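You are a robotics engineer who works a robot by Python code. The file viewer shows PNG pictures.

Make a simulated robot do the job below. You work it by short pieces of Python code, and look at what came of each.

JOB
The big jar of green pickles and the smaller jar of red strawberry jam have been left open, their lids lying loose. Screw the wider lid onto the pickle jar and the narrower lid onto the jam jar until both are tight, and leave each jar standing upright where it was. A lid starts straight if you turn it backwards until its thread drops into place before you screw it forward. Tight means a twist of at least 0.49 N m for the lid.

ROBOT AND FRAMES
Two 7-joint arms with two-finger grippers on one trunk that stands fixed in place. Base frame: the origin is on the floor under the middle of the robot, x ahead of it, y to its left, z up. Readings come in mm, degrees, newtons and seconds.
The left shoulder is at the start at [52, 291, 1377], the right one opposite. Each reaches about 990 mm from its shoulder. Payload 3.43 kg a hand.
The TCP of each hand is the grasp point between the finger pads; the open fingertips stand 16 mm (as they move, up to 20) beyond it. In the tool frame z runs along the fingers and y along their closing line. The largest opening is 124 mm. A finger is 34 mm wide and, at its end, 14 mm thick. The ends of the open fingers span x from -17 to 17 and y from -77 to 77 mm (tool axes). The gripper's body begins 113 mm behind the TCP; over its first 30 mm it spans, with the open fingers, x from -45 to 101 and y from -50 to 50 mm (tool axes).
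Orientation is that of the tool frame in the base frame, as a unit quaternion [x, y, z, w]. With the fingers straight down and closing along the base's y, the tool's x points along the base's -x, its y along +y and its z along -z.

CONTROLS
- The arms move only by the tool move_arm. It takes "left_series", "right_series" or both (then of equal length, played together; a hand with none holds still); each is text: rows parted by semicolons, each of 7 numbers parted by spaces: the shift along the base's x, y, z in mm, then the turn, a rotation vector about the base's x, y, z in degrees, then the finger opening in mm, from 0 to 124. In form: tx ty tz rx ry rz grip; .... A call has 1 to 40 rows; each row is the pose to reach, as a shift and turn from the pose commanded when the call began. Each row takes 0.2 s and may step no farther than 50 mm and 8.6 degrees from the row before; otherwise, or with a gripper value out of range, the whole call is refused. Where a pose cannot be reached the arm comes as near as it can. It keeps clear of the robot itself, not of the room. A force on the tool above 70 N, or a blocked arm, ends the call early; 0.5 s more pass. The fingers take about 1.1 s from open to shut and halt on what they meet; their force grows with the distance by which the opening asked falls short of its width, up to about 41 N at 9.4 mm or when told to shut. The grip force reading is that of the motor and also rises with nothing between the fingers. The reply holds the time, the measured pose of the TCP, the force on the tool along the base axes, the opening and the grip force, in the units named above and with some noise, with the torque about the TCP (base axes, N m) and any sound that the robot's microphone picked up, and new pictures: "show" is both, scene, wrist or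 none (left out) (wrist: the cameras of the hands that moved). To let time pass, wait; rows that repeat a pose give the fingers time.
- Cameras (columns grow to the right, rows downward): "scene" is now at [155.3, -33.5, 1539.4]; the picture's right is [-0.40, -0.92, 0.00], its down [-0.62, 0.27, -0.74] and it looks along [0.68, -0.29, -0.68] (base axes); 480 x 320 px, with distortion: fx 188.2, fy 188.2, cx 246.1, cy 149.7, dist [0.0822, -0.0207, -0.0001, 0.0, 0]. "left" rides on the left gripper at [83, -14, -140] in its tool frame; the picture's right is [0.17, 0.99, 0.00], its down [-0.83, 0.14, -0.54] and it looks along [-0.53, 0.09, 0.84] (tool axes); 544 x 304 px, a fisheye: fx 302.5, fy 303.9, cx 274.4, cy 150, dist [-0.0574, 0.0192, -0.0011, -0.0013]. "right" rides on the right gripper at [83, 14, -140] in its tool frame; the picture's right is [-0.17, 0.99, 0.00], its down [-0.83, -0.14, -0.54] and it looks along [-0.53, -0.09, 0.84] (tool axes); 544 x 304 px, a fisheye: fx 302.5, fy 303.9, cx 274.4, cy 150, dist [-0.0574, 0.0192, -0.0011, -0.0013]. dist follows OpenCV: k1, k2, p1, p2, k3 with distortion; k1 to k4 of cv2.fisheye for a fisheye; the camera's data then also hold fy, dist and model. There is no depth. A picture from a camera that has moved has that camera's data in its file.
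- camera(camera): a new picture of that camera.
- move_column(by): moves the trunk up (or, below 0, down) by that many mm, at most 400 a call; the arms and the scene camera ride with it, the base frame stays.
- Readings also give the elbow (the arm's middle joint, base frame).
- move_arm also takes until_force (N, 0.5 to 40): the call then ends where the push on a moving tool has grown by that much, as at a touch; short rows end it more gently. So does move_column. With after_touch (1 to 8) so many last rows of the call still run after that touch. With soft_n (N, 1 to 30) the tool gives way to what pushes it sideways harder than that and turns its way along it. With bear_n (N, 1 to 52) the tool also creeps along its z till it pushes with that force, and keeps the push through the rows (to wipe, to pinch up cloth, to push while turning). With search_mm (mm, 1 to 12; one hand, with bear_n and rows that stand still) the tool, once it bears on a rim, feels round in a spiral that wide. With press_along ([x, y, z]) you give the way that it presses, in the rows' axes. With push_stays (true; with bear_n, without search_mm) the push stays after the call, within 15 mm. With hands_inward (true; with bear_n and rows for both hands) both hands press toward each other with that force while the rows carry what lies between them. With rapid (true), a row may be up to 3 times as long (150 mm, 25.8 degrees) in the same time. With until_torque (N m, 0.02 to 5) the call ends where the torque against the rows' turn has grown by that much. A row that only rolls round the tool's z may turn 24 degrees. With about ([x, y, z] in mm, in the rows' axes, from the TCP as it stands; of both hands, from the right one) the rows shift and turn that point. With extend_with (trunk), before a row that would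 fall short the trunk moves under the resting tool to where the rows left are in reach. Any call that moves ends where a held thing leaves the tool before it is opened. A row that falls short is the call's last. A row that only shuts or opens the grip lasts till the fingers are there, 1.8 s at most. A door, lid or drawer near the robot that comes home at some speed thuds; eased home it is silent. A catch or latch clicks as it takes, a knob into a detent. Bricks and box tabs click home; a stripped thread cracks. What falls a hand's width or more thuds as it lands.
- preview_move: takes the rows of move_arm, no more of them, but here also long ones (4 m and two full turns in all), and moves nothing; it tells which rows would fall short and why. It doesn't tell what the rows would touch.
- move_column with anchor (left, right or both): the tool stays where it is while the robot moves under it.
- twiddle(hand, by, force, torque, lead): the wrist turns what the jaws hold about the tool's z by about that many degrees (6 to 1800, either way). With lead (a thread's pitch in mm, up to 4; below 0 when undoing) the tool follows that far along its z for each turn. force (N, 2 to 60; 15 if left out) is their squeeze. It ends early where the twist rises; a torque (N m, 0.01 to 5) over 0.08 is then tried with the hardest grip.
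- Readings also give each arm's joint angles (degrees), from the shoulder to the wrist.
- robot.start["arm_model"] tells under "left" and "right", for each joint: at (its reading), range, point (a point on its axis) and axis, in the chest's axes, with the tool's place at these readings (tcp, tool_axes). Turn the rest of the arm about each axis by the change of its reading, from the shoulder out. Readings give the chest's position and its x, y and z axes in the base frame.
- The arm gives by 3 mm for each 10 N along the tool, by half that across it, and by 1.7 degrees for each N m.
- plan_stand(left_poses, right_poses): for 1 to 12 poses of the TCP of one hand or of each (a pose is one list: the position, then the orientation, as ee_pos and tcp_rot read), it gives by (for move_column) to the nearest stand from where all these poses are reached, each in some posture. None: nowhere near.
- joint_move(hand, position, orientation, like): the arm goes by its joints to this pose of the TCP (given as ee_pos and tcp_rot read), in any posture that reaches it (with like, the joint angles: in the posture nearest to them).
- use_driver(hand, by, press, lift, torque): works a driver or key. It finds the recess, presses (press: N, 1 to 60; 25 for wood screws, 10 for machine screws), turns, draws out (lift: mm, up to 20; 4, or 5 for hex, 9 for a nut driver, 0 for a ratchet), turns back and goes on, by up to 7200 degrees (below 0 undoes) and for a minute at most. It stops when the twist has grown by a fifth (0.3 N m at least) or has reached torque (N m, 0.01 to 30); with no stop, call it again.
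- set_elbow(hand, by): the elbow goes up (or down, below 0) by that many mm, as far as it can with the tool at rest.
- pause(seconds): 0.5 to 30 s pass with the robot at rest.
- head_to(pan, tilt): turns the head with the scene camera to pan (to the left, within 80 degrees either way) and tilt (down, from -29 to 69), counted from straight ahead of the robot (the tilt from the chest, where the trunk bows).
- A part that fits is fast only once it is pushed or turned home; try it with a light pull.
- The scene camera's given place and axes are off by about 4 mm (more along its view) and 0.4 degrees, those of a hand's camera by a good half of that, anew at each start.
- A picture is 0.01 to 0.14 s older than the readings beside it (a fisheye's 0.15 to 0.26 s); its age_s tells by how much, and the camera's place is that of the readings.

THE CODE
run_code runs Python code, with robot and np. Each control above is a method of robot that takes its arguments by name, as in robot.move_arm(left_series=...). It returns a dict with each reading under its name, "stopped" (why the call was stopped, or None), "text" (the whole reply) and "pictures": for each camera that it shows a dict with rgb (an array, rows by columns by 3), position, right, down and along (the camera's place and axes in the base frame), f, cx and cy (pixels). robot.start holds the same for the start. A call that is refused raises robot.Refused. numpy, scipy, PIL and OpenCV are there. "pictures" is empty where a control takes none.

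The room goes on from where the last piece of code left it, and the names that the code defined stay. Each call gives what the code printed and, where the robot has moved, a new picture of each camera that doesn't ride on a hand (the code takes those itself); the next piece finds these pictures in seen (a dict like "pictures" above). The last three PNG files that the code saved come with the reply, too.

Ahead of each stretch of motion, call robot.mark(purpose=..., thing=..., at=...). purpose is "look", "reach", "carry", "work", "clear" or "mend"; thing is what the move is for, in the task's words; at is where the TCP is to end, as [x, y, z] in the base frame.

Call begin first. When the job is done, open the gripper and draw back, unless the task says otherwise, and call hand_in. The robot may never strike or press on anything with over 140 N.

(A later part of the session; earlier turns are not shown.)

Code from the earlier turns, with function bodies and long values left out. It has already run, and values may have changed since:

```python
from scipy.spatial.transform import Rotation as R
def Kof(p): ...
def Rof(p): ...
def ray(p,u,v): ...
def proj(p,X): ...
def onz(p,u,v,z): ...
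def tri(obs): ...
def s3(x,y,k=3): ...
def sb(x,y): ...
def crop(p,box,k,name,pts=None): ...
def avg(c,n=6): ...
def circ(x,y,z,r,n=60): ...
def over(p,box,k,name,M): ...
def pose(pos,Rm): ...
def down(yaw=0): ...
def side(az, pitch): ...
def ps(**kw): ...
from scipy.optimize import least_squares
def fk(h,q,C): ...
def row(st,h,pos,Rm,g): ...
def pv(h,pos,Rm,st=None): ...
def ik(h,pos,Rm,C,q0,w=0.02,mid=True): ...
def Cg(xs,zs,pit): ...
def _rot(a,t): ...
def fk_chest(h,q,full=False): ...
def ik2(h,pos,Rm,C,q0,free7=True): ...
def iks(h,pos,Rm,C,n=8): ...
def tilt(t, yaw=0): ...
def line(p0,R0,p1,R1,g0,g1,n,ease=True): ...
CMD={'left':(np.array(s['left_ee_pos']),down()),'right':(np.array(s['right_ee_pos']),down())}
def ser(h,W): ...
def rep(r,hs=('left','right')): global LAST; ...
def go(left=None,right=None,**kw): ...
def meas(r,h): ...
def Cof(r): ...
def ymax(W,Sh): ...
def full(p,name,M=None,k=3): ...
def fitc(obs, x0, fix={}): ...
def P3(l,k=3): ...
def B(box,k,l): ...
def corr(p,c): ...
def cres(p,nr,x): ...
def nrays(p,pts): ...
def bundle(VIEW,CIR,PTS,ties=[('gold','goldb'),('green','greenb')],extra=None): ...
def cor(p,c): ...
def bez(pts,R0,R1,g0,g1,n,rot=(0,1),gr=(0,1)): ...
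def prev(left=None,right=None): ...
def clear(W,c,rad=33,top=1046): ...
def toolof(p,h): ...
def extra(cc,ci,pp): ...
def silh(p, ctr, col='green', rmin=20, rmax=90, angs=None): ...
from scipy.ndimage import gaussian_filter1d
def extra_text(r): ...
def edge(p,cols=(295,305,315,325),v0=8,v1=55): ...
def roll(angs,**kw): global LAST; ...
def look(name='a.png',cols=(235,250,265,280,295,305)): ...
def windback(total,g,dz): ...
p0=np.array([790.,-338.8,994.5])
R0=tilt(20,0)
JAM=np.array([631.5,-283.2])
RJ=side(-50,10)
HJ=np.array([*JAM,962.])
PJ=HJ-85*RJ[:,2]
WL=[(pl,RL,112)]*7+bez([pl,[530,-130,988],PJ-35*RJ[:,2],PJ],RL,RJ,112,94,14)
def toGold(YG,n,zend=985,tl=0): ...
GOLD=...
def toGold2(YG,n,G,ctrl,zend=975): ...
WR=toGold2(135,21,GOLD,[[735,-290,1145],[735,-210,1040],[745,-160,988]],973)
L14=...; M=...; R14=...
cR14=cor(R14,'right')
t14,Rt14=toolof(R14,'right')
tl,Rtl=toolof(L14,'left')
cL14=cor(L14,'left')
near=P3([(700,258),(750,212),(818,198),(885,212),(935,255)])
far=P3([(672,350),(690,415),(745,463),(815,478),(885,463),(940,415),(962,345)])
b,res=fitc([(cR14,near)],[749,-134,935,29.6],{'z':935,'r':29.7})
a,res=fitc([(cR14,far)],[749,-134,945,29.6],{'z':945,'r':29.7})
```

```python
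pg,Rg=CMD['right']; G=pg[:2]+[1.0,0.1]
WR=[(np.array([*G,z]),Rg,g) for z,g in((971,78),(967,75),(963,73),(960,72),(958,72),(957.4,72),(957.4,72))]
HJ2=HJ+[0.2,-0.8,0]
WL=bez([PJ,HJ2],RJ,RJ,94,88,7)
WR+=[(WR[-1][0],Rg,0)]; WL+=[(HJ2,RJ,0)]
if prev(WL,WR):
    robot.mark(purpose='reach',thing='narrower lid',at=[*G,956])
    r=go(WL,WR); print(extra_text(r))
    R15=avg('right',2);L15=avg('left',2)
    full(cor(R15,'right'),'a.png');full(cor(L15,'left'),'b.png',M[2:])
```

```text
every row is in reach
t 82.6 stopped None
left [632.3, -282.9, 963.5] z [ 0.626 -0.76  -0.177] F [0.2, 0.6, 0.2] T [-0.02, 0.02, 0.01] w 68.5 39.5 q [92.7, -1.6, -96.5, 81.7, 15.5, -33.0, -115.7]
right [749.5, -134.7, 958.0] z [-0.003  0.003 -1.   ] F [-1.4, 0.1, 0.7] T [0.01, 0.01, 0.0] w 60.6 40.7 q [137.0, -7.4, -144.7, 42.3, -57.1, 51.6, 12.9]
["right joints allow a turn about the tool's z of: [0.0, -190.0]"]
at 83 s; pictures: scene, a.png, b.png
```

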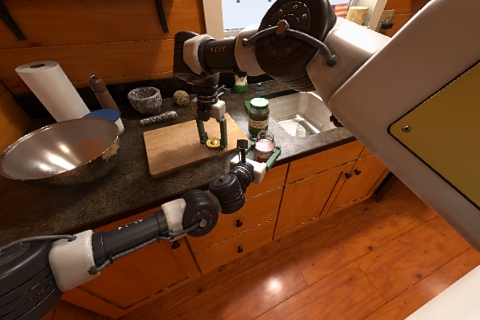

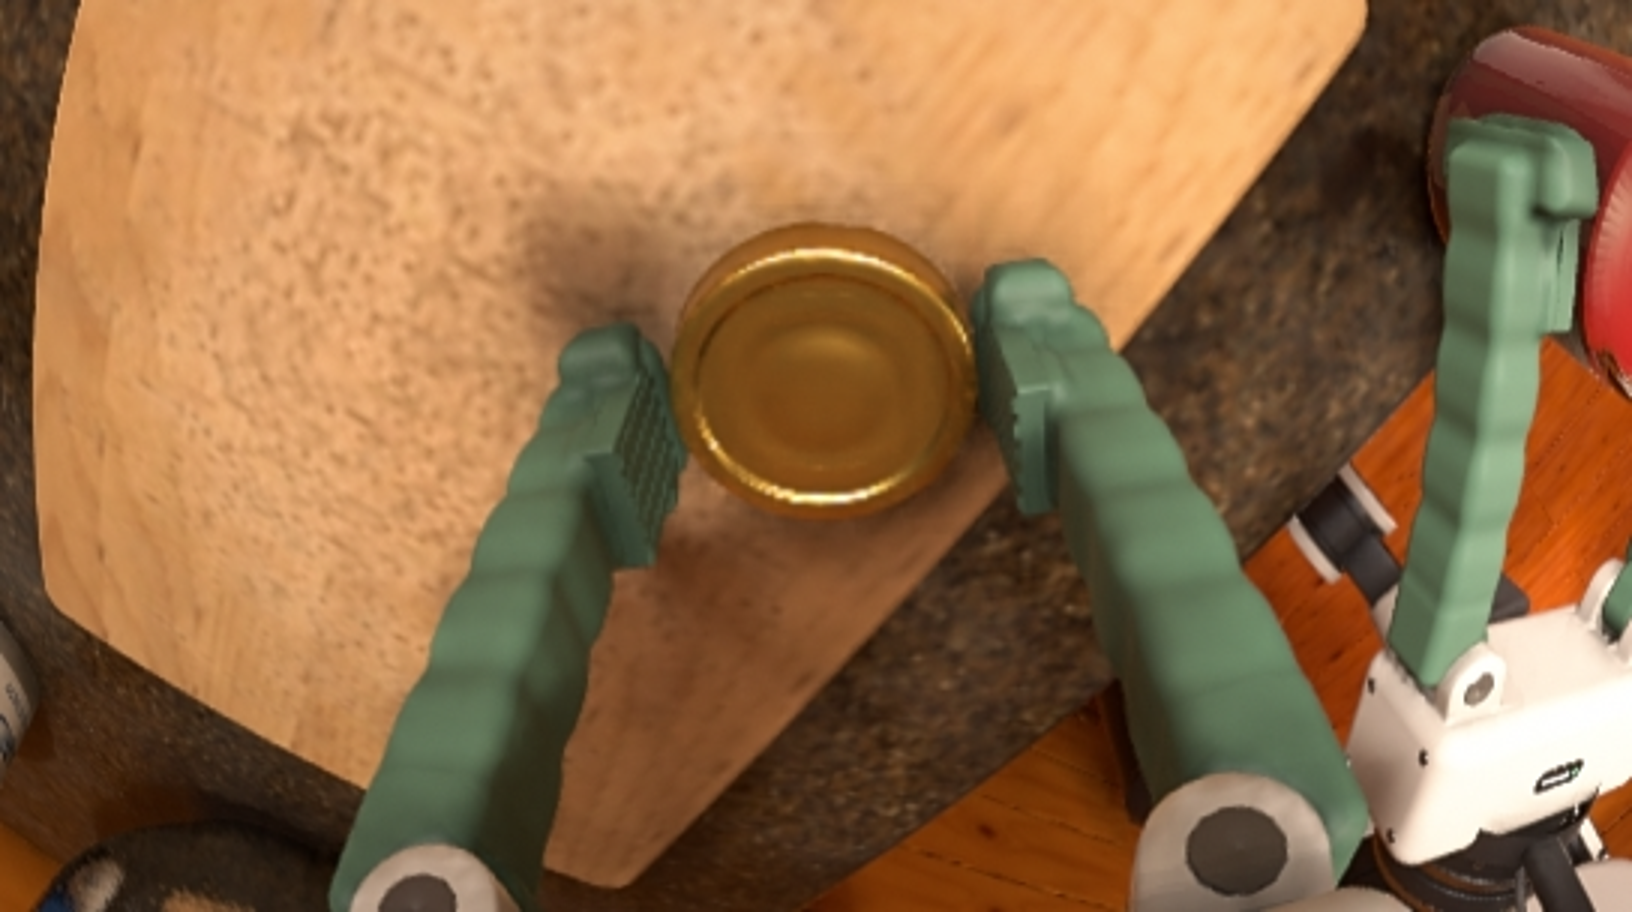

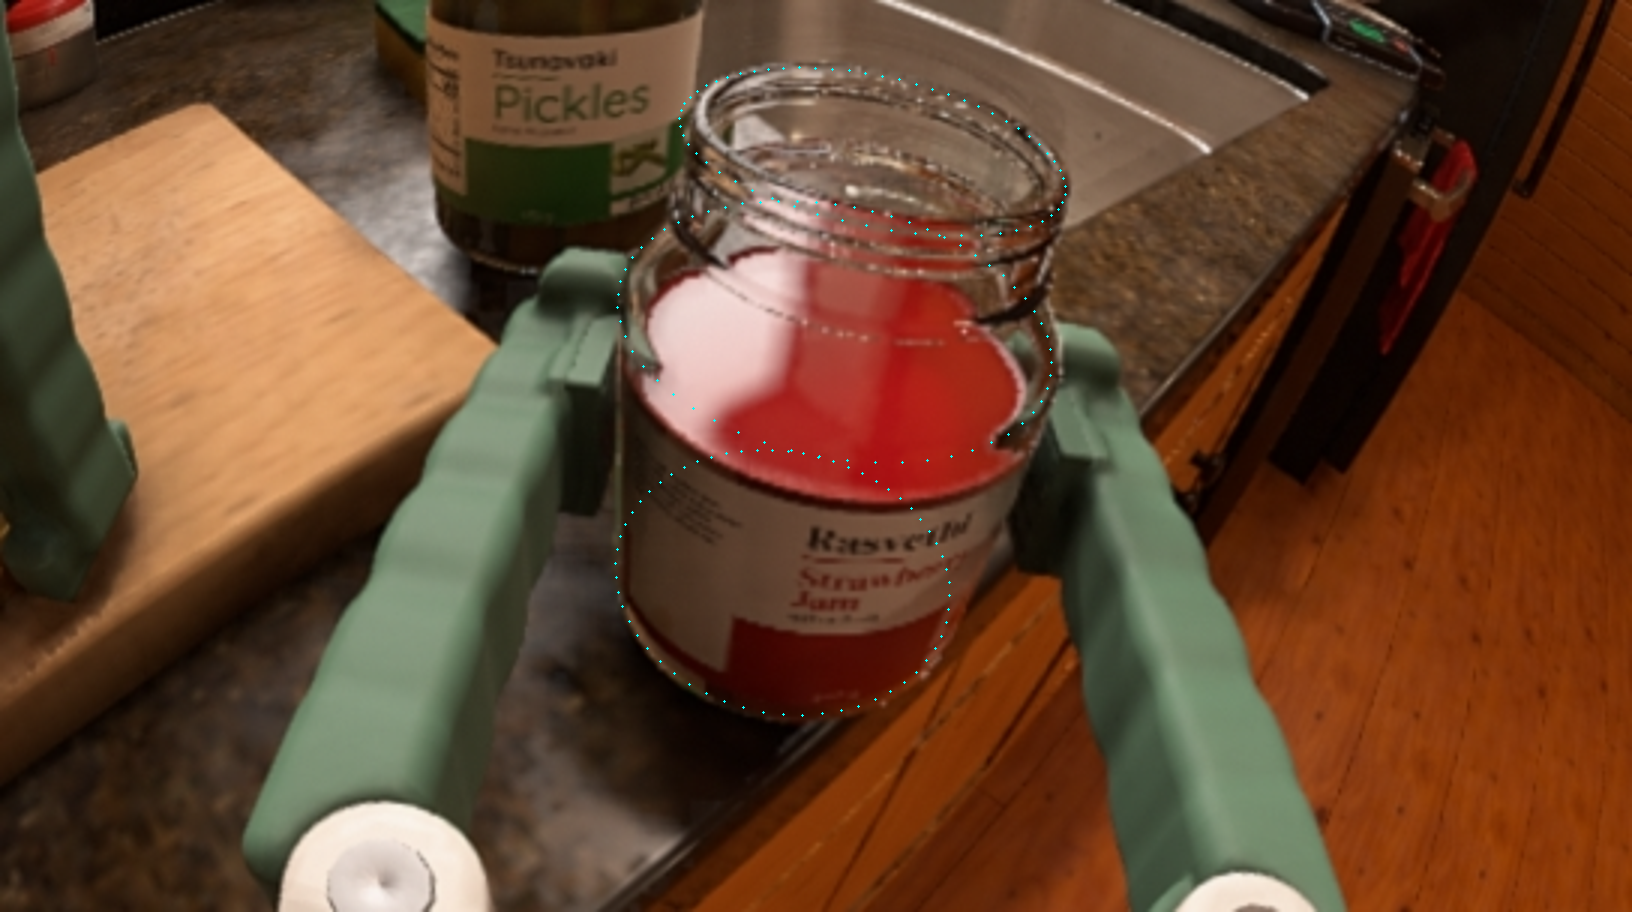

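```python
p1,Rg=CMD['right']; hov=np.array([*JAM,1057.])
n=17
path=bez([p1,p1+[0,-3,25],[735,-170,1020],[680,-240,1085],[*JAM,1085],hov],Rg,Rg,0,0,n)
WR=[]
for i,(p,_,g) in enumerate(path):
    t=(i+1)/n; a=np.clip((t-.05)/.95,0,1); a=.85*a+.15*(3*a*a-2*a**3); WR.append((p,down(135+120*a),0))
print([(w[0].round().tolist()) for w in WR]); print(clear([(w[0],w[1],90) for w in WR],JAM,28,1015))
if prev(right=WR):
    robot.mark(purpose='carry',thing='narrower lid',at=[*JAM,1032])
    r=go(right=WR); print(extra_text(r))
    R16=avg('right',3);L16=avg('left',3)
    full(cor(R16,'right'),'a.png',M[2:]);full(cor(L16,'left'),'b.png');crop(R16,(210,25,340,185),7,'c.png')
```

```text
[[750.0, -135.0, 963.0], [748.0, -139.0, 972.0], [745.0, -145.0, 981.0], [741.0, -152.0, 992.0], [734.0, -162.0, 1003.0], [727.0, -173.0, 1015.0], [718.0, -185.0, 1026.0], [709.0, -197.0, 1036.0], [699.0, -210.0, 1046.0], [688.0, -223.0, 1055.0], [677.0, -236.0, 1062.0], [666.0, -248.0, 1068.0], [655.0, -260.0, 1071.0], [645.0, -270.0, 1072.0], [637.0, -278.0, 1069.0], [632.0, -282.0, 1063.0], [632.0, -283.0, 1057.0]]
28.60069929215021
every row is in reach
t 86.4 stopped None
left [632.3, -282.8, 963.5] z [ 0.626 -0.76  -0.177] F [0.3, -0.2, 0.0] T [-0.05, 0.0, 0.0] w 68.5 39.6 q [93.0, -1.5, -96.3, 82.0, 15.2, -33.3, -115.7]
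right [632.3, -282.6, 1055.3] z [-0.006 -0.002 -1.   ] F [0.4, 0.8, 0.1] T [0.02, 0.02, -0.03] w 60.6 40.6 q [156.7, 25.2, -128.6, 87.5, -70.1, 32.7, -107.8]
["right joints allow a turn about the tool's z of: [280.0, -70.0]"]
at 86 s; pictures: scene, a.png, b.png, c.png
```

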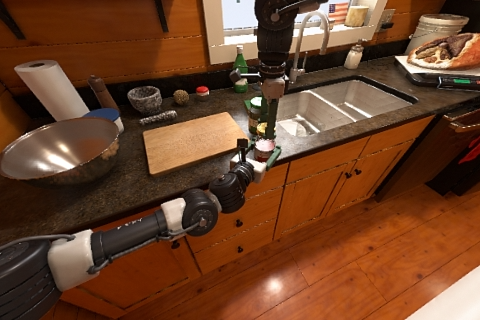

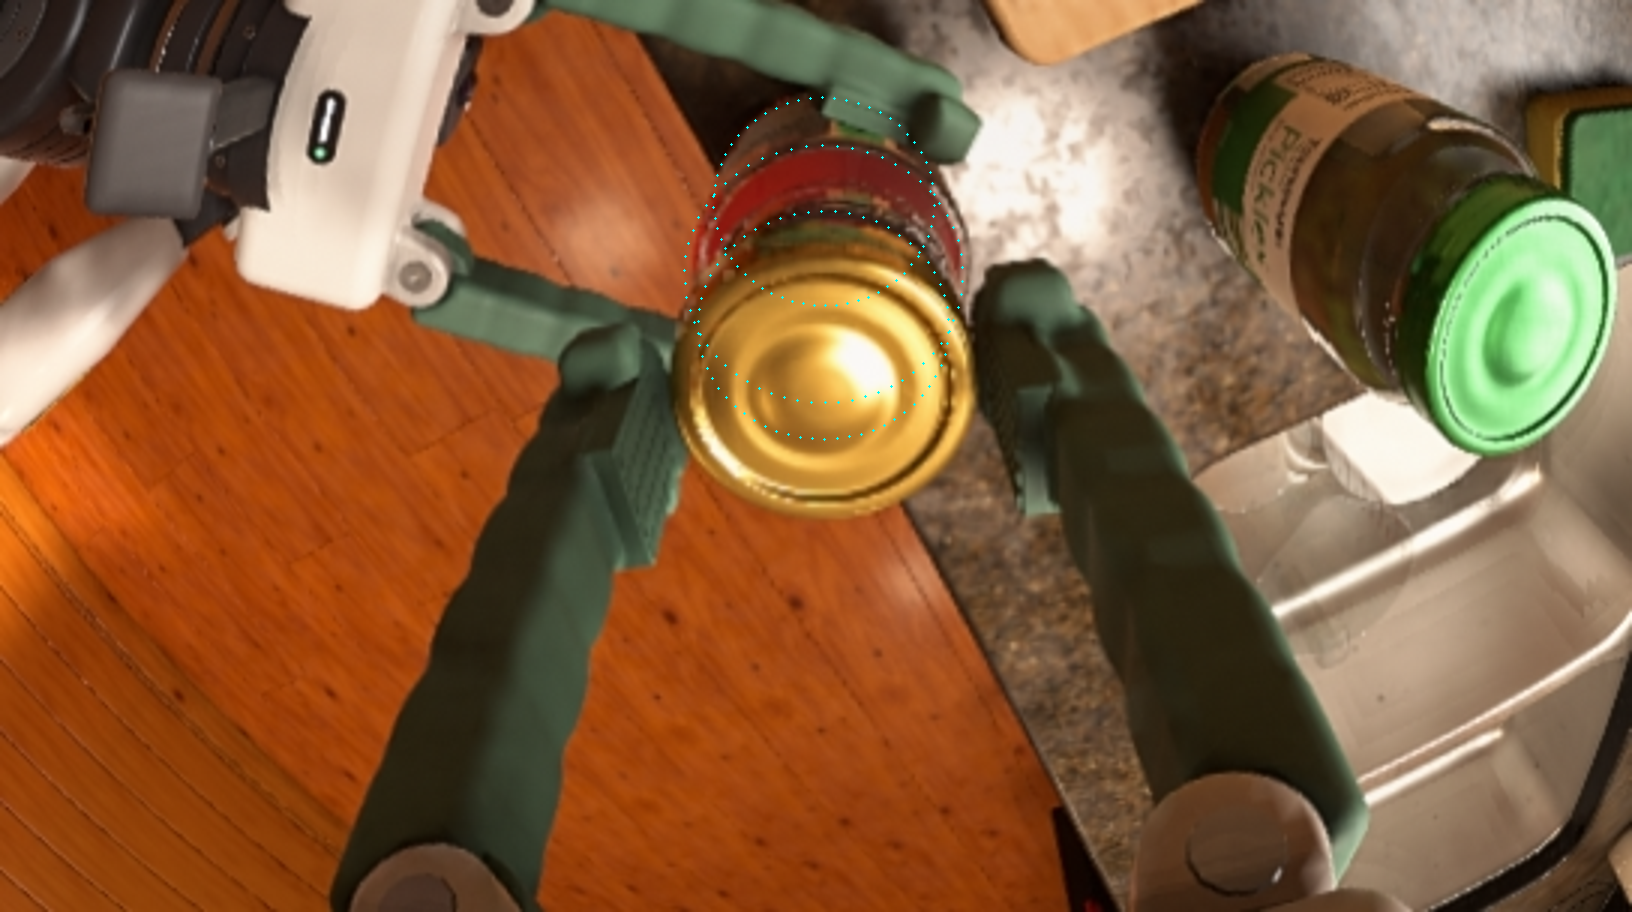

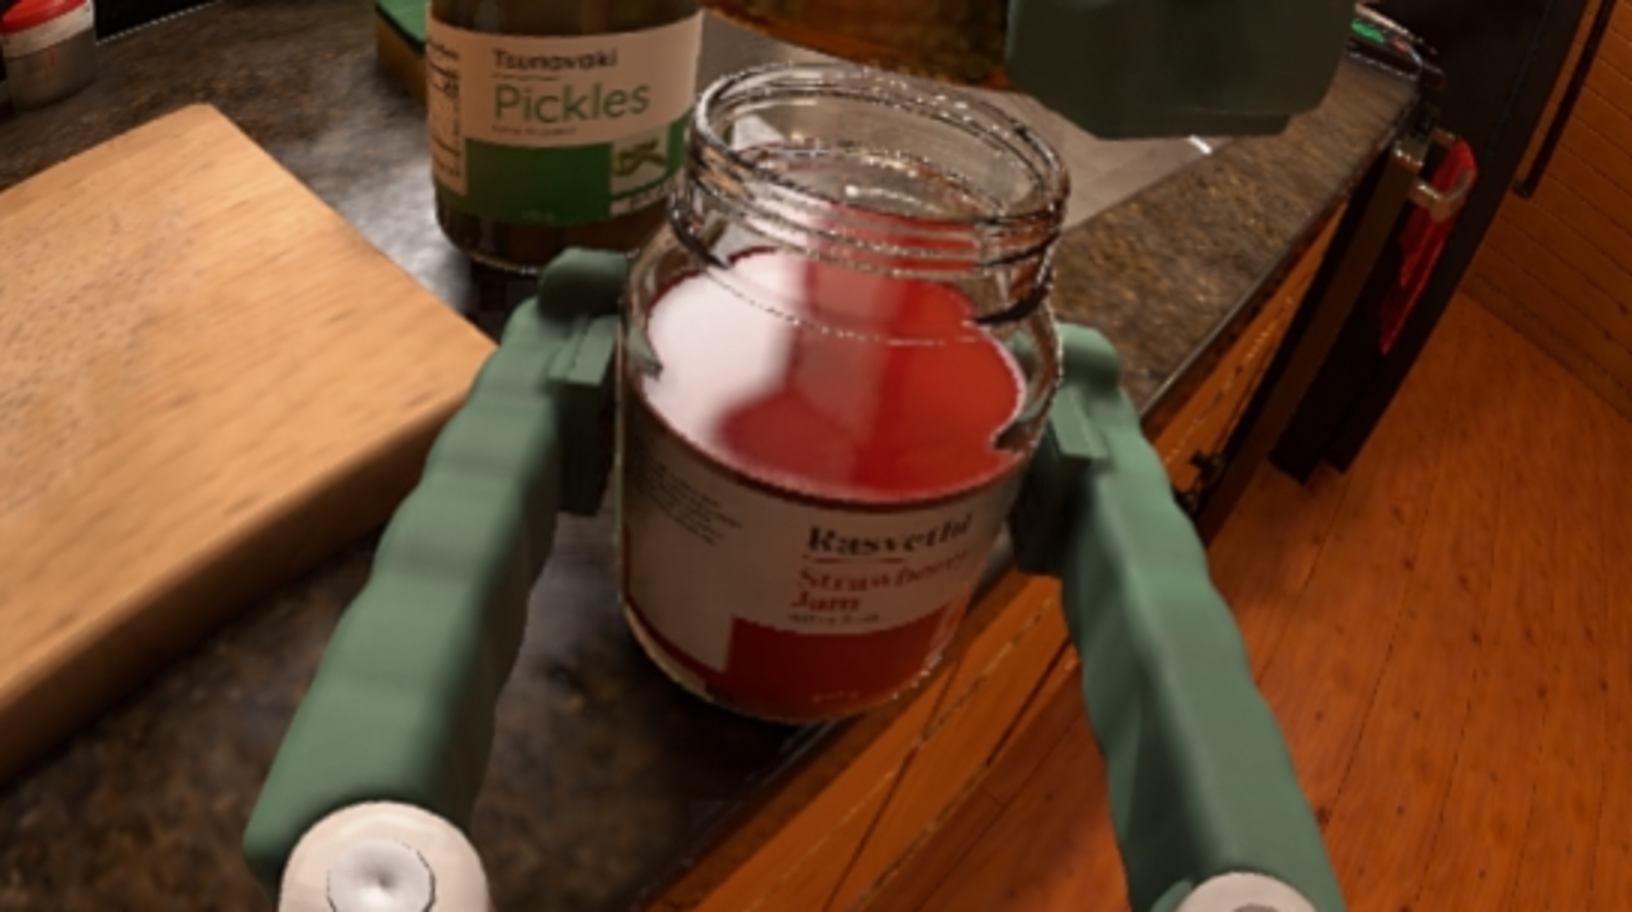

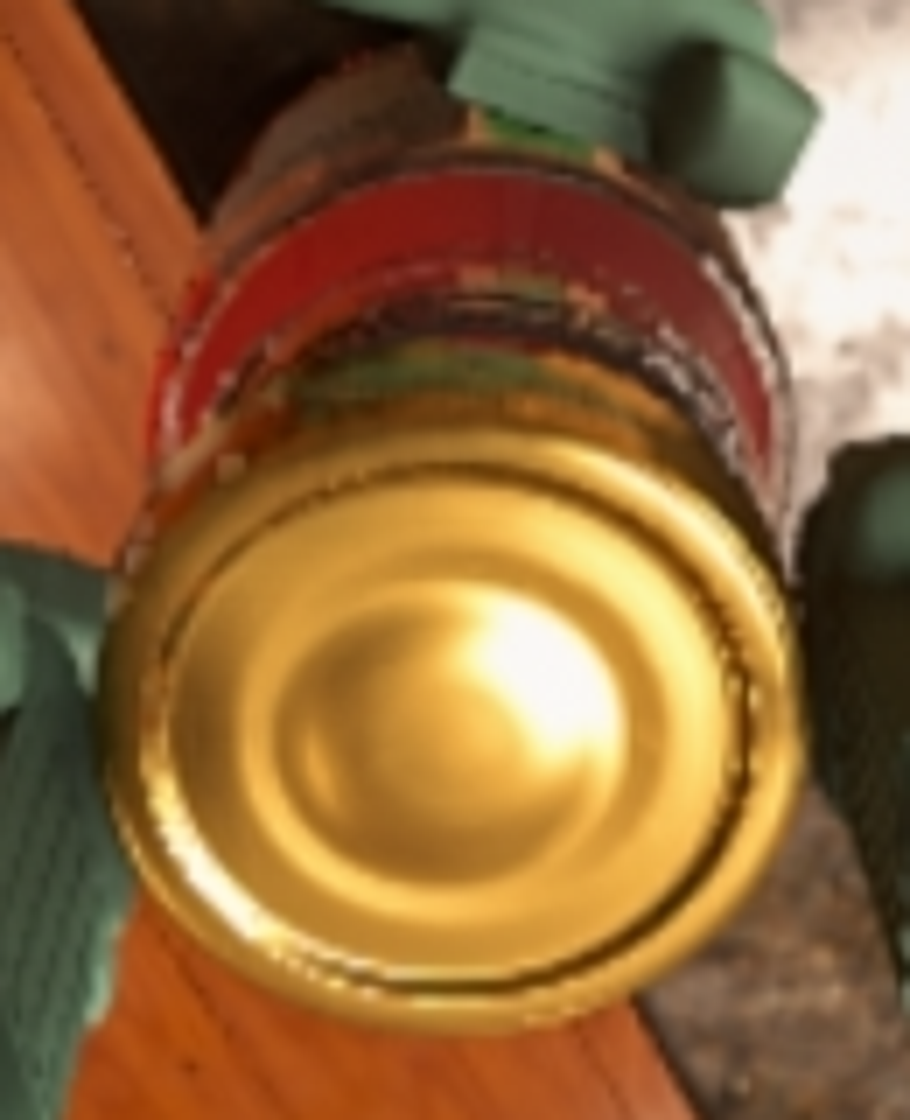

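```python
cR16=cor(R16,'right');t16,Rt16=toolof(R16,'right');cL16=cor(L16,'left');bq=(210,25)
print(t16,Rt16[:,2])
o=B(bq,7,[(290,378),(350,333),(420,308),(490,303),(570,315),(650,358),(710,420)])
a,res=fitc([(cR16,o)],[631,-283,1014.5,27.4],{'z':1014.5,'r':27.4}); print('rim R',a,res,(a[:3]-t16)@Rt16)
far=B(bq,7,[(100,760),(135,880),(220,975),(340,1025),(460,1040),(600,1010),(720,925),(790,810),(806,720)])
l,res=fitc([(cR16,far)],[631,-283,1044,29.7],{'z':t16[2]-12.3,'r':29.7}); print('lid R',l,res,(l[:3]-t16)@Rt16)
rimL=P3([(690,125),(715,82),(770,64),(840,64),(930,85),(1010,120),(1058,160),(1070,190)])
a2,res=fitc([(cL16,rimL)],[631,-283,1014.5,27.4],{'r':27.4}); print('rim L',a2,res)
lowL=P3([(705,8),(760,32),(830,56),(900,74),(960,85),(1003,90)])
for z in(1032,1033,1034): print('lid L',*fitc([(cL16,lowL)],[631,-283,z,29.7],{'z':z,'r':29.7}))
crop(cR16,(215,28,335,112),11,'a.png',[(proj(cR16,circ(*a[:3],27.4,120)),(0,255,255)),(proj(cR16,circ(*a[:2],985,34.7,120)),(255,255,0)),(proj(cR16,circ(*l[:2],t16[2]-22.5,29.7,120)),(255,0,255))])
crop(cL16,(205,0,385,110),7,'b.png',[(proj(cL16,circ(*a2[:3],27.4,120)),(0,255,255)),(proj(cL16,circ(*l[:2],t16[2]-22.5,29.7,120)),(255,0,255))])
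```

```text
[ 631.44713941 -283.320828   1053.19680963] [-0.00399946 -0.00191838 -0.99996334]
rim R [ 634.2 -283.3 1014.5   27.4] [-0.7  0.   0.3  0.3  0.4 -0.1 -0.6] [ 0.84571627  2.78697556 38.68434126]
lid R [ 630.7 -284.3 1040.9   29.7] [-0.7  0.1  0.5 -0.1 -0.  -0.  -0.3 -0.2  0. ] [-1.10297448 -0.42634554 12.30122546]
rim L [ 631.9 -285.  1014.6   27.4] [-0.1 -0.2  0.4  0.4 -0.2 -0.3 -0.2  0.2]
lid L [ 634.7 -288.9 1032.    29.7] [ 0.1 -0.3 -0.   0.1  0.1 -0. ]
lid L [ 632.7 -286.6 1033.    29.7] [ 0.1 -0.2  0.   0.1  0.1 -0.1]
lid L [ 630.8 -284.2 1034.    29.7] [ 0.  -0.2  0.   0.1  0.1 -0.1]
at 86 s; pictures: a.png, b.png
```

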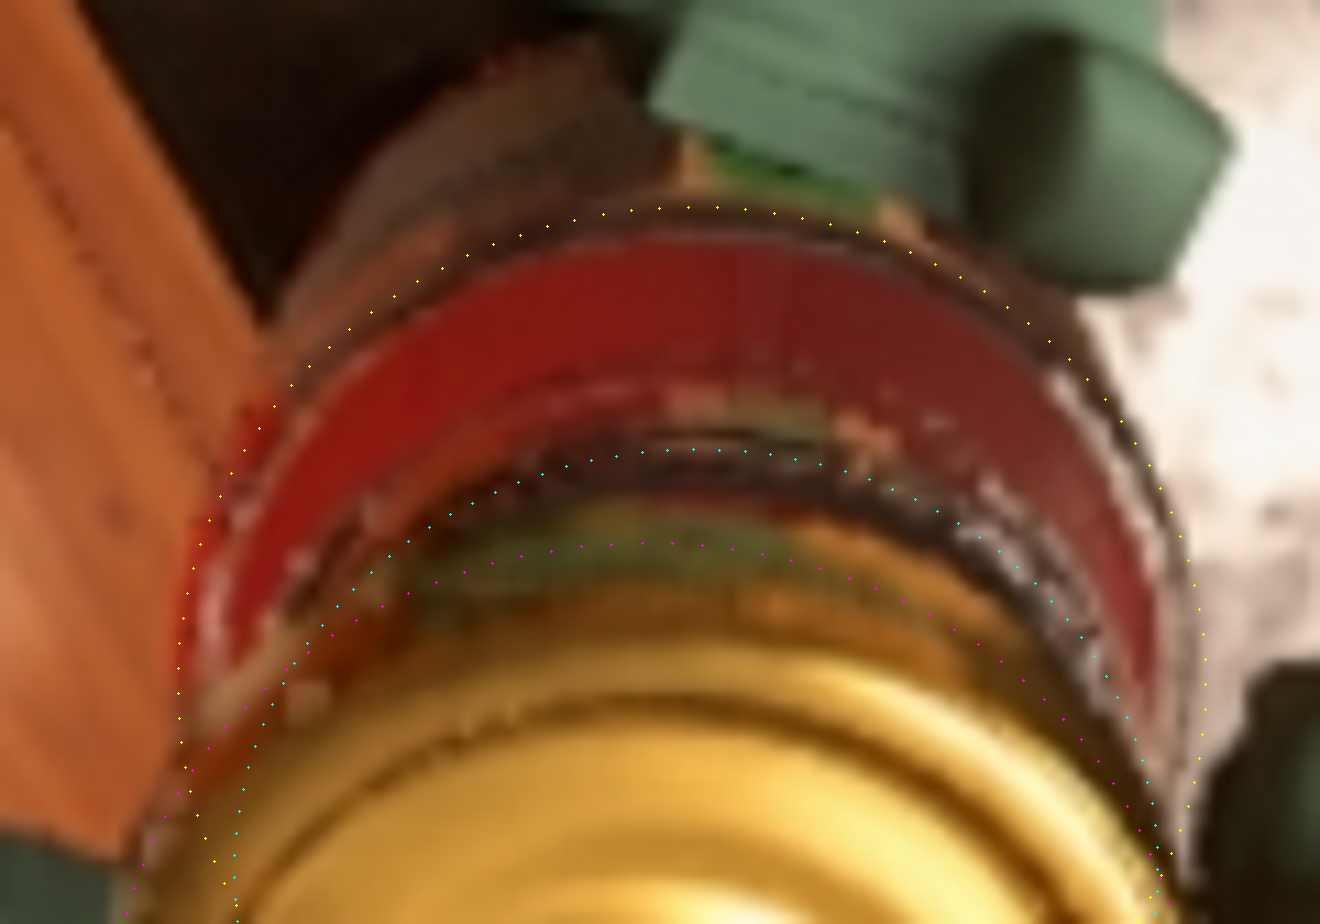

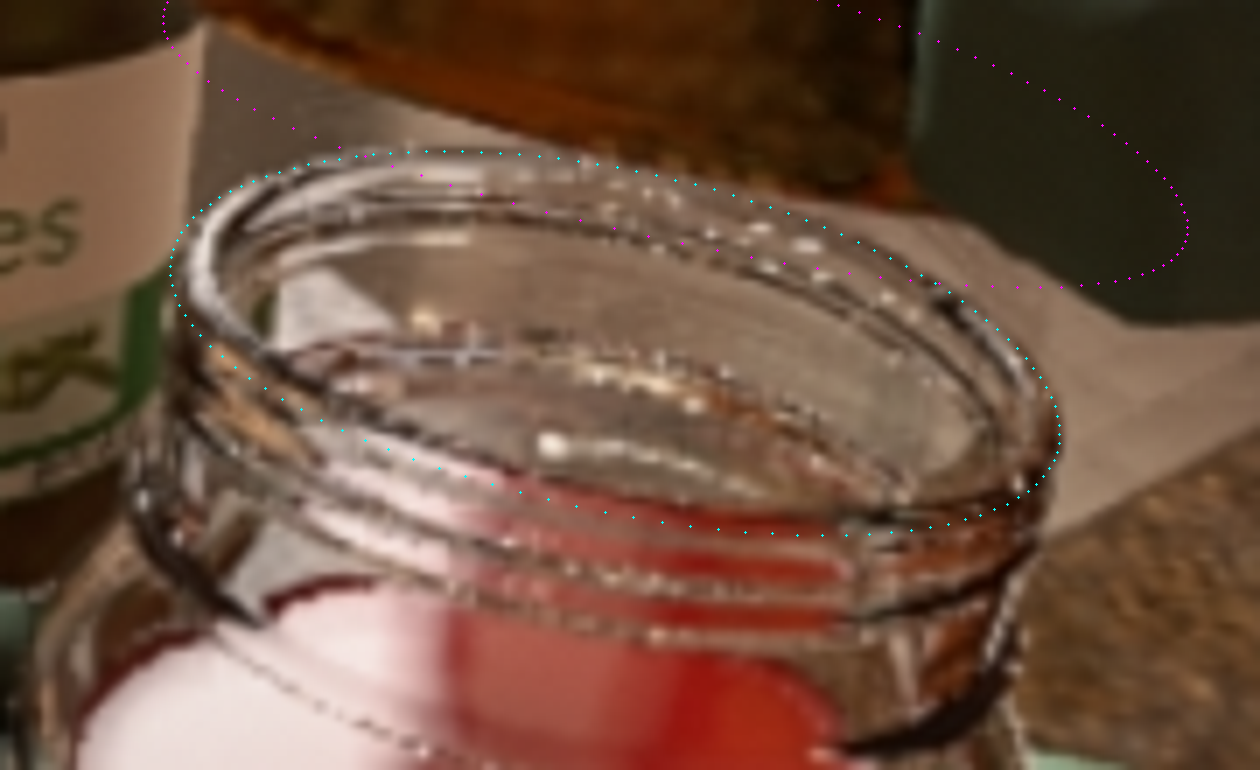

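```python
p0,R0=CMD['right']; A=p0[:2]+[2.1,-0.5]
WR=[(np.array([*A,z]),R0,0) for z in(1052,1047,1043,1040,1038,1036,1034,1032,1030,1028,1026,1024)]
r=go(right=WR,until_force=4); print(extra_text(r))
R17=avg('right',2);L17=avg('left',2)
crop(L17,(205,0,385,125),7,'a.png');crop(R17,(190,10,360,190),6,'b.png')
```

```text
t 88.8 stopped stopped in row 9 (right hand): the force on the tool changed by as much as was asked; the commanded pose now lies on the row's line, as far along as the tool got
left [632.4, -282.8, 963.5] z [ 0.625 -0.761 -0.176] F [1.1, 0.6, 0.3] T [0.05, -0.03, -0.02] w 68.5 40.1 q [93.1, -1.5, -96.3, 82.1, 15.2, -33.3, -115.8]
right [632.1, -283.7, 1032.3] z [-0.003 -0.002 -1.   ] F [-0.5, -0.1, 1.0] T [-0.02, 0.01, -0.03] w 60.6 40.8 q [154.3, 25.8, -128.7, 87.8, -68.6, 30.4, -107.1]
["right joints allow a turn about the tool's z of: [280.0, -70.0]", "stopped in row 9 (right hand): the force on the tool changed by as much as was asked; the commanded pose now lies on the row's line, as far along as the tool got"]
at 89 s; pictures: scene, a.png, b.png
```

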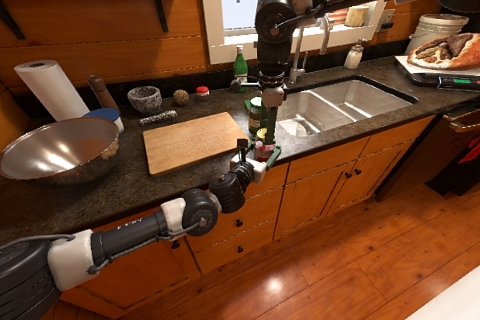

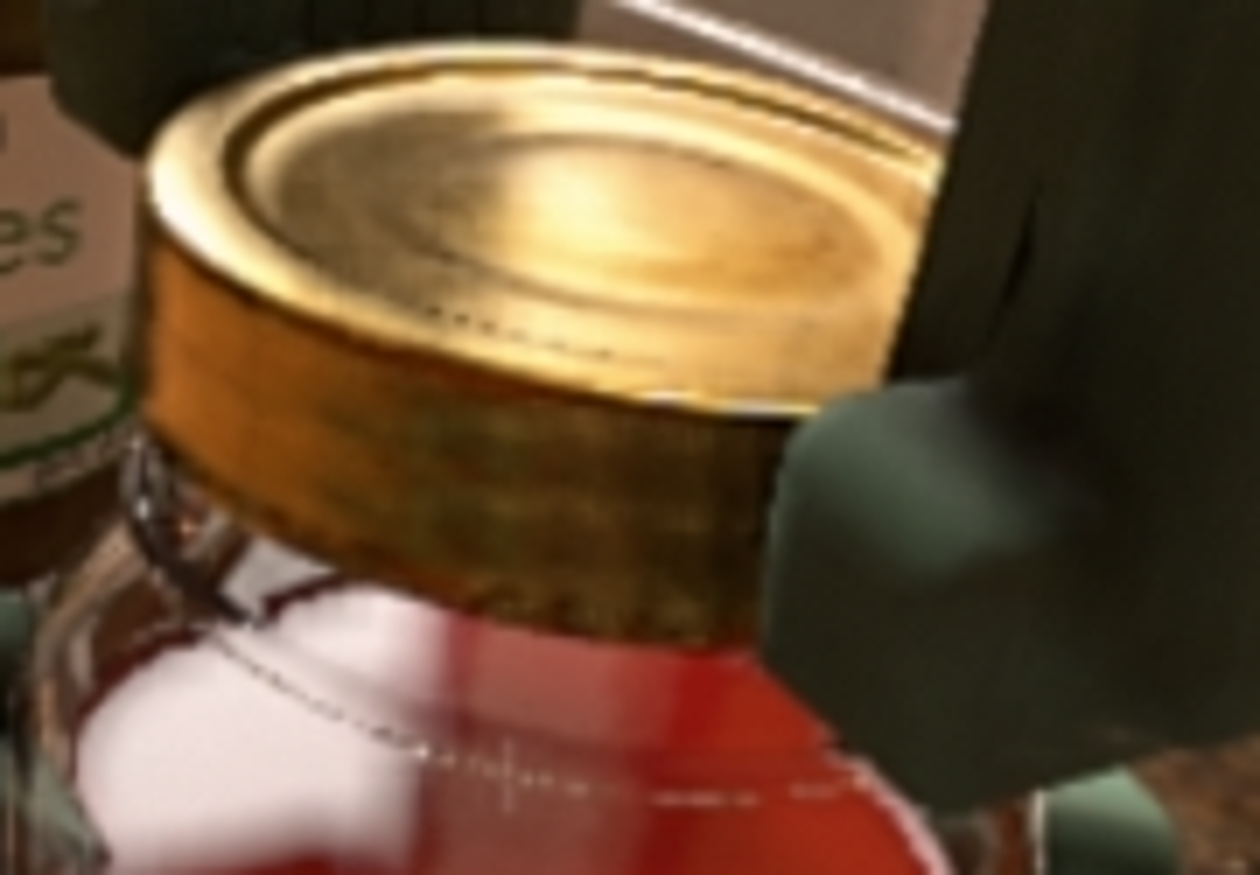

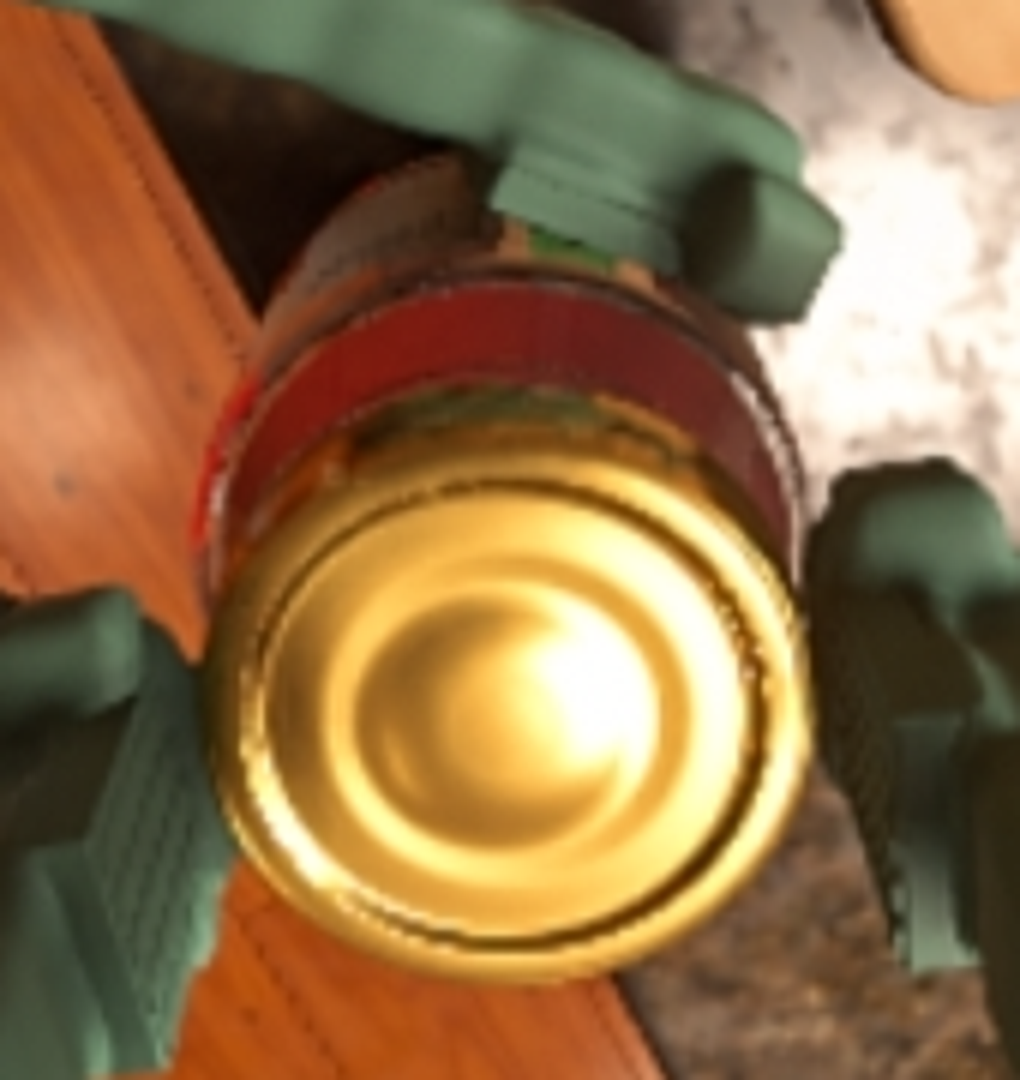

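```python
def edge2(p,cols=(275,285,295,305),v0=78,v1=112):
    im=p['rgb'].astype(float); sc=im[...,0]-im[...,1]+im[...,2]*1.0+im[...,0]*.5; o=[]
    for c in cols:
        f=sc[v0:v1,c-2:c+3].mean(1); x=np.arange(0,len(f)-1,.1); g=gaussian_filter1d(np.interp(x,np.arange(len(f)),f),8,order=1); o.append(v0+x[np.argmax(g)])
    return np.round(o,1)
def look2(name='a.png'):
    p=avg('left',2); print('edge',edge2(p)); crop(p,(205,0,385,125),7,name); return p
print(edge2(L17))
robot.mark(purpose='work',thing='narrower lid',at=[*JAM,1030])
r=roll([0]+list(np.arange(4,61,5.)),bear_n=4,until_torque=0.12)
Lx=look2()
```

```text
[88.5 90.5 91.7 93. ]
t 90.0 yaw -100.1 j7 -112.0 [634.5, -283.8, 1030.9] F [0.3, 3.2, -0.5] T [0.01, -0.01, 0.01] w 60.4 | L [0.0, -0.7, 0.3] [0.04, -0.03, -0.03] ["right joints allow a turn about the tool's z of: [290.0, -70.0]", 'stopped in row 4 (right hand): the torque grew by the amount asked; the commanded pose is now the measured one']
edge [88.9 91.  92.8 94.4]
at 90 s; pictures: scene, a.png
```

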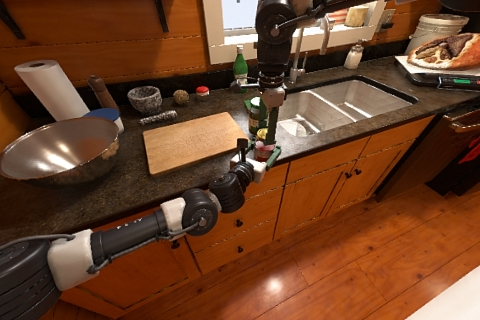

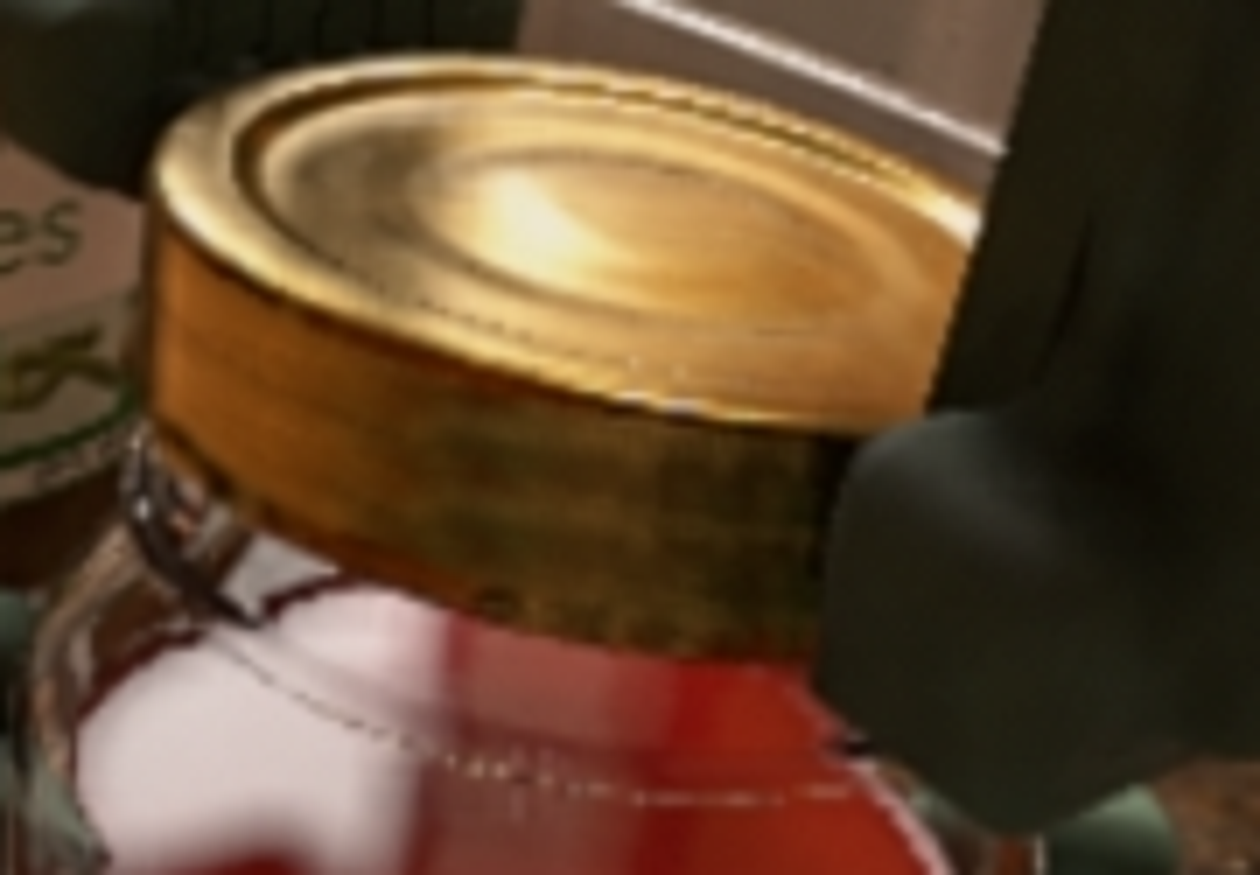

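```python
cLx=cor(Lx,'left');cL17=cor(L17,'left');bz=(205,0)
from scipy.optimize import minimize
def fitlid(p,low,top,sides):
    def model(x):
        Rm=R.from_rotvec([x[3],x[4],0],degrees=True).as_matrix()
        c=lambda r_,h: circ(0,0,h,r_,720)@Rm.T+x[:3]
        return proj(p,c(29.7,0)),proj(p,c(28.8,11.3))
    def f(x):
        a,b=model(x); o=[]
        for C_,pts in((a,low),(b,top)):
            for q in pts:
                d=C_-q; i=np.argmin((d**2).sum(1)); t=C_[(i+1)%720]-C_[i-1]; t/=np.linalg.norm(t); o.append(d[i,0]*t[1]-d[i,1]*t[0])
        return np.array(o)
    r_=least_squares(f,[632,-285,1010,0,0],diff_step=1e-4); return r_.x.round(2),r_.fun.round(1),model(r_.x)
low=B(bz,7,[(152,432),(200,490),(300,552),(400,595),(500,625),(600,648),(700,659),(800,661)])
top=B(bz,7,[(156,185),(190,120),(270,78),(370,57),(470,52),(600,62),(750,100),(880,155),(970,208)])
x1,res,m1=fitlid(cLx,low,top,None);print('now',x1,res)
low0=B(bz,7,[(146,432),(200,495),(300,555),(400,594),(500,621),(600,640),(700,648)])
top0=B(bz,7,[(150,185),(190,115),(270,73),(400,45),(520,38),(650,52),(800,95),(930,160)])
x0,res,m0=fitlid(cL17,low0,top0,None);print('before',x0,res)
crop(cLx,(205,0,385,125),7,'a.png',[(m1[0][::6],(0,255,255)),(m1[1][::6],(255,0,255))])
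crop(avg('right',2),(190,10,360,190),6,'b.png')
```

```text
now [ 635.27 -288.   1007.54   -2.96   -2.87] [ 0.1  0.6  0.  -0.2 -0.4 -0.1 -0.1  0.3 -0.2 -0.1 -0.1 -0.1  0.1  0.4
  0.1 -0.2 -0.1]
before [ 637.16 -290.03 1007.27   -6.31   -2.28] [ 0.4  0.6 -0.1 -0.4 -0.4 -0.   0.4 -0.5  0.1 -0.1 -0.2  0.2  0.3  0.
 -0.2]
at 90 s; pictures: a.png, b.png
```

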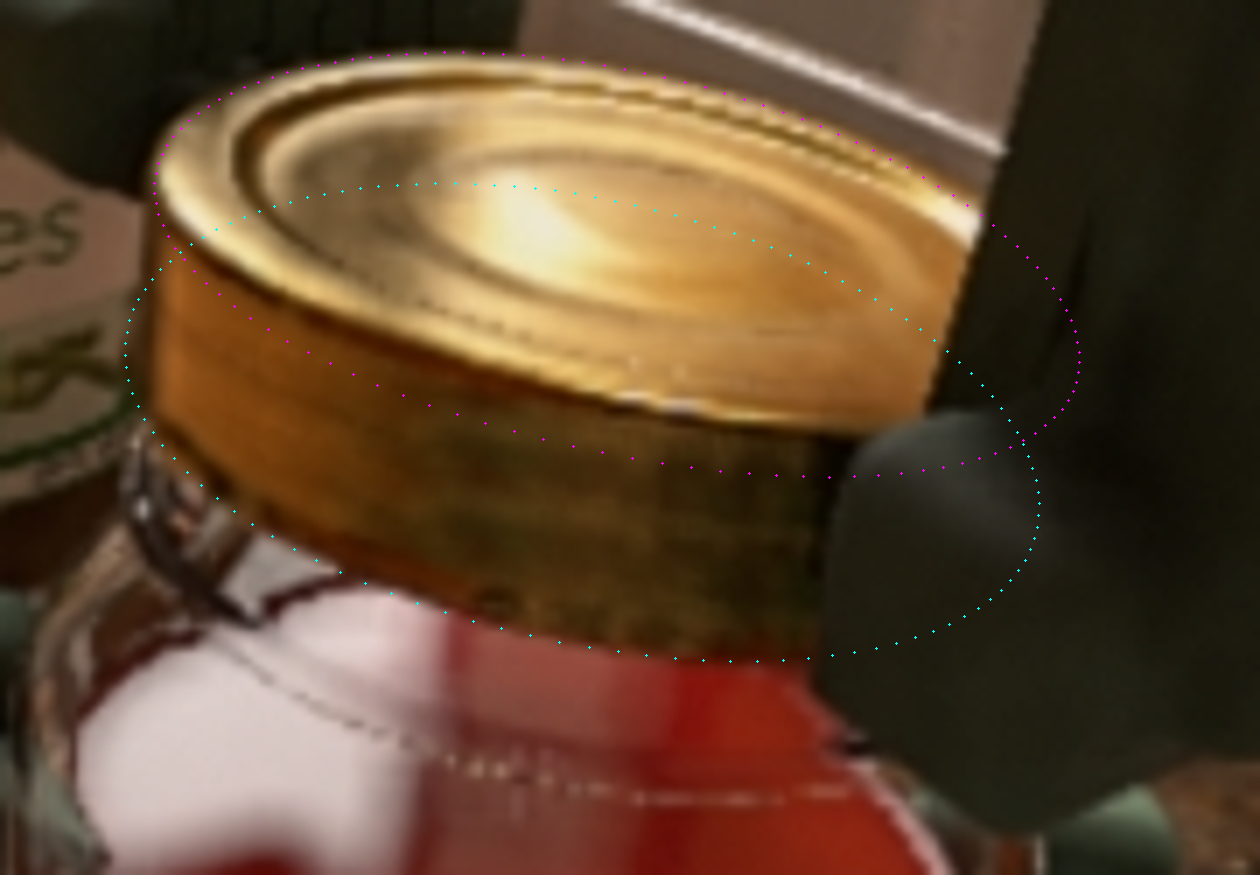

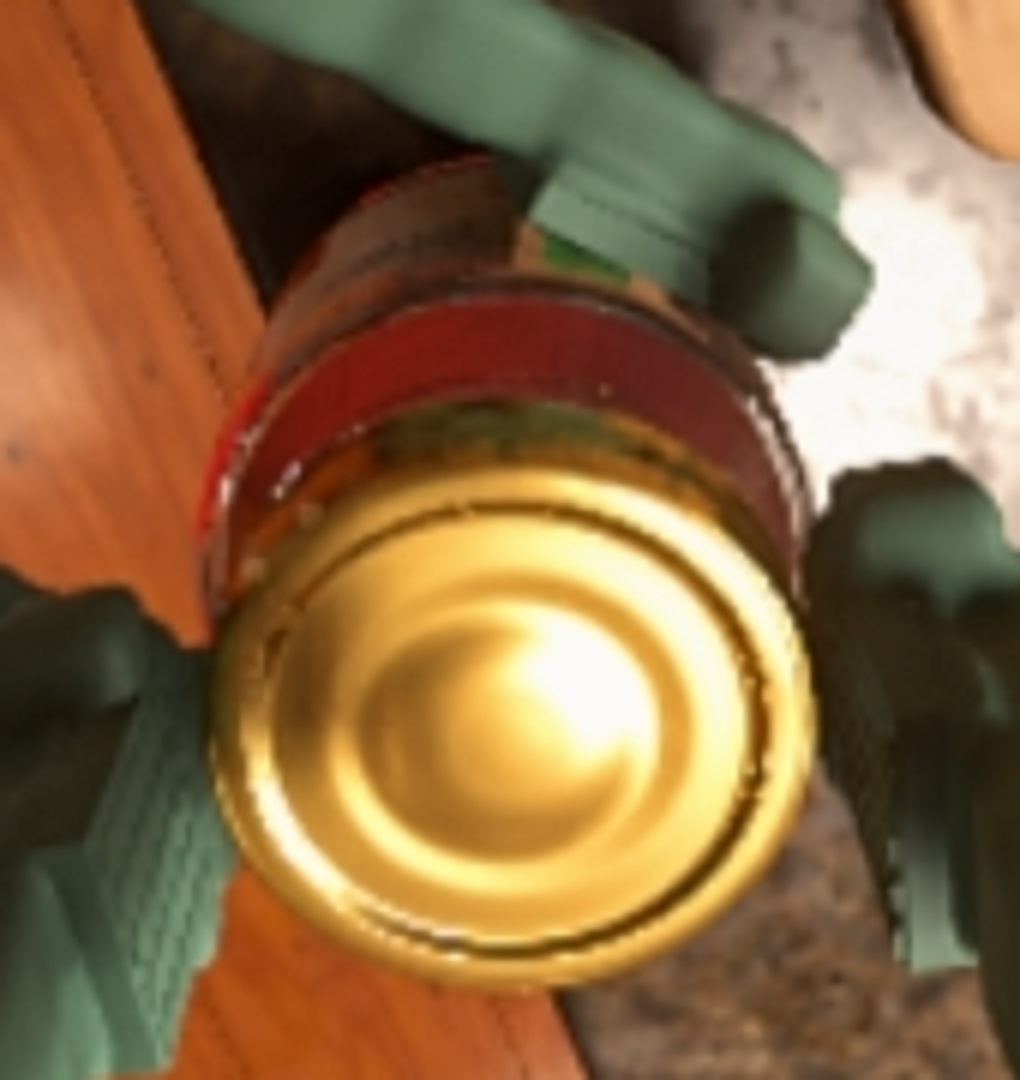

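```python
angs=[-4,-12]+list(-np.arange(24,205,12.))+[-213,-220]+list(-np.arange(225,286,4.))
print(len(angs),angs[-1])
r=roll(angs,bear_n=4,until_torque=0.25)
Lx=look2()
```

```text
36 -285.0
t 96.3 yaw 8.8 j7 133.2 [632.9, -283.9, 1028.8] F [0.3, 0.3, -0.8] T [0.02, -0.03, -0.28] w 60.4 | L [1.4, 0.0, -0.6] [0.01, -0.03, 0.31] ["right joints allow a turn about the tool's z of: [30.0, -320.0]", 'stopped in row 29 (right hand): the torque grew by the amount asked; the commanded pose is now the measured one']
edge [ 81.4 108.8  99.   99.9]
at 96 s; pictures: scene, a.png
```

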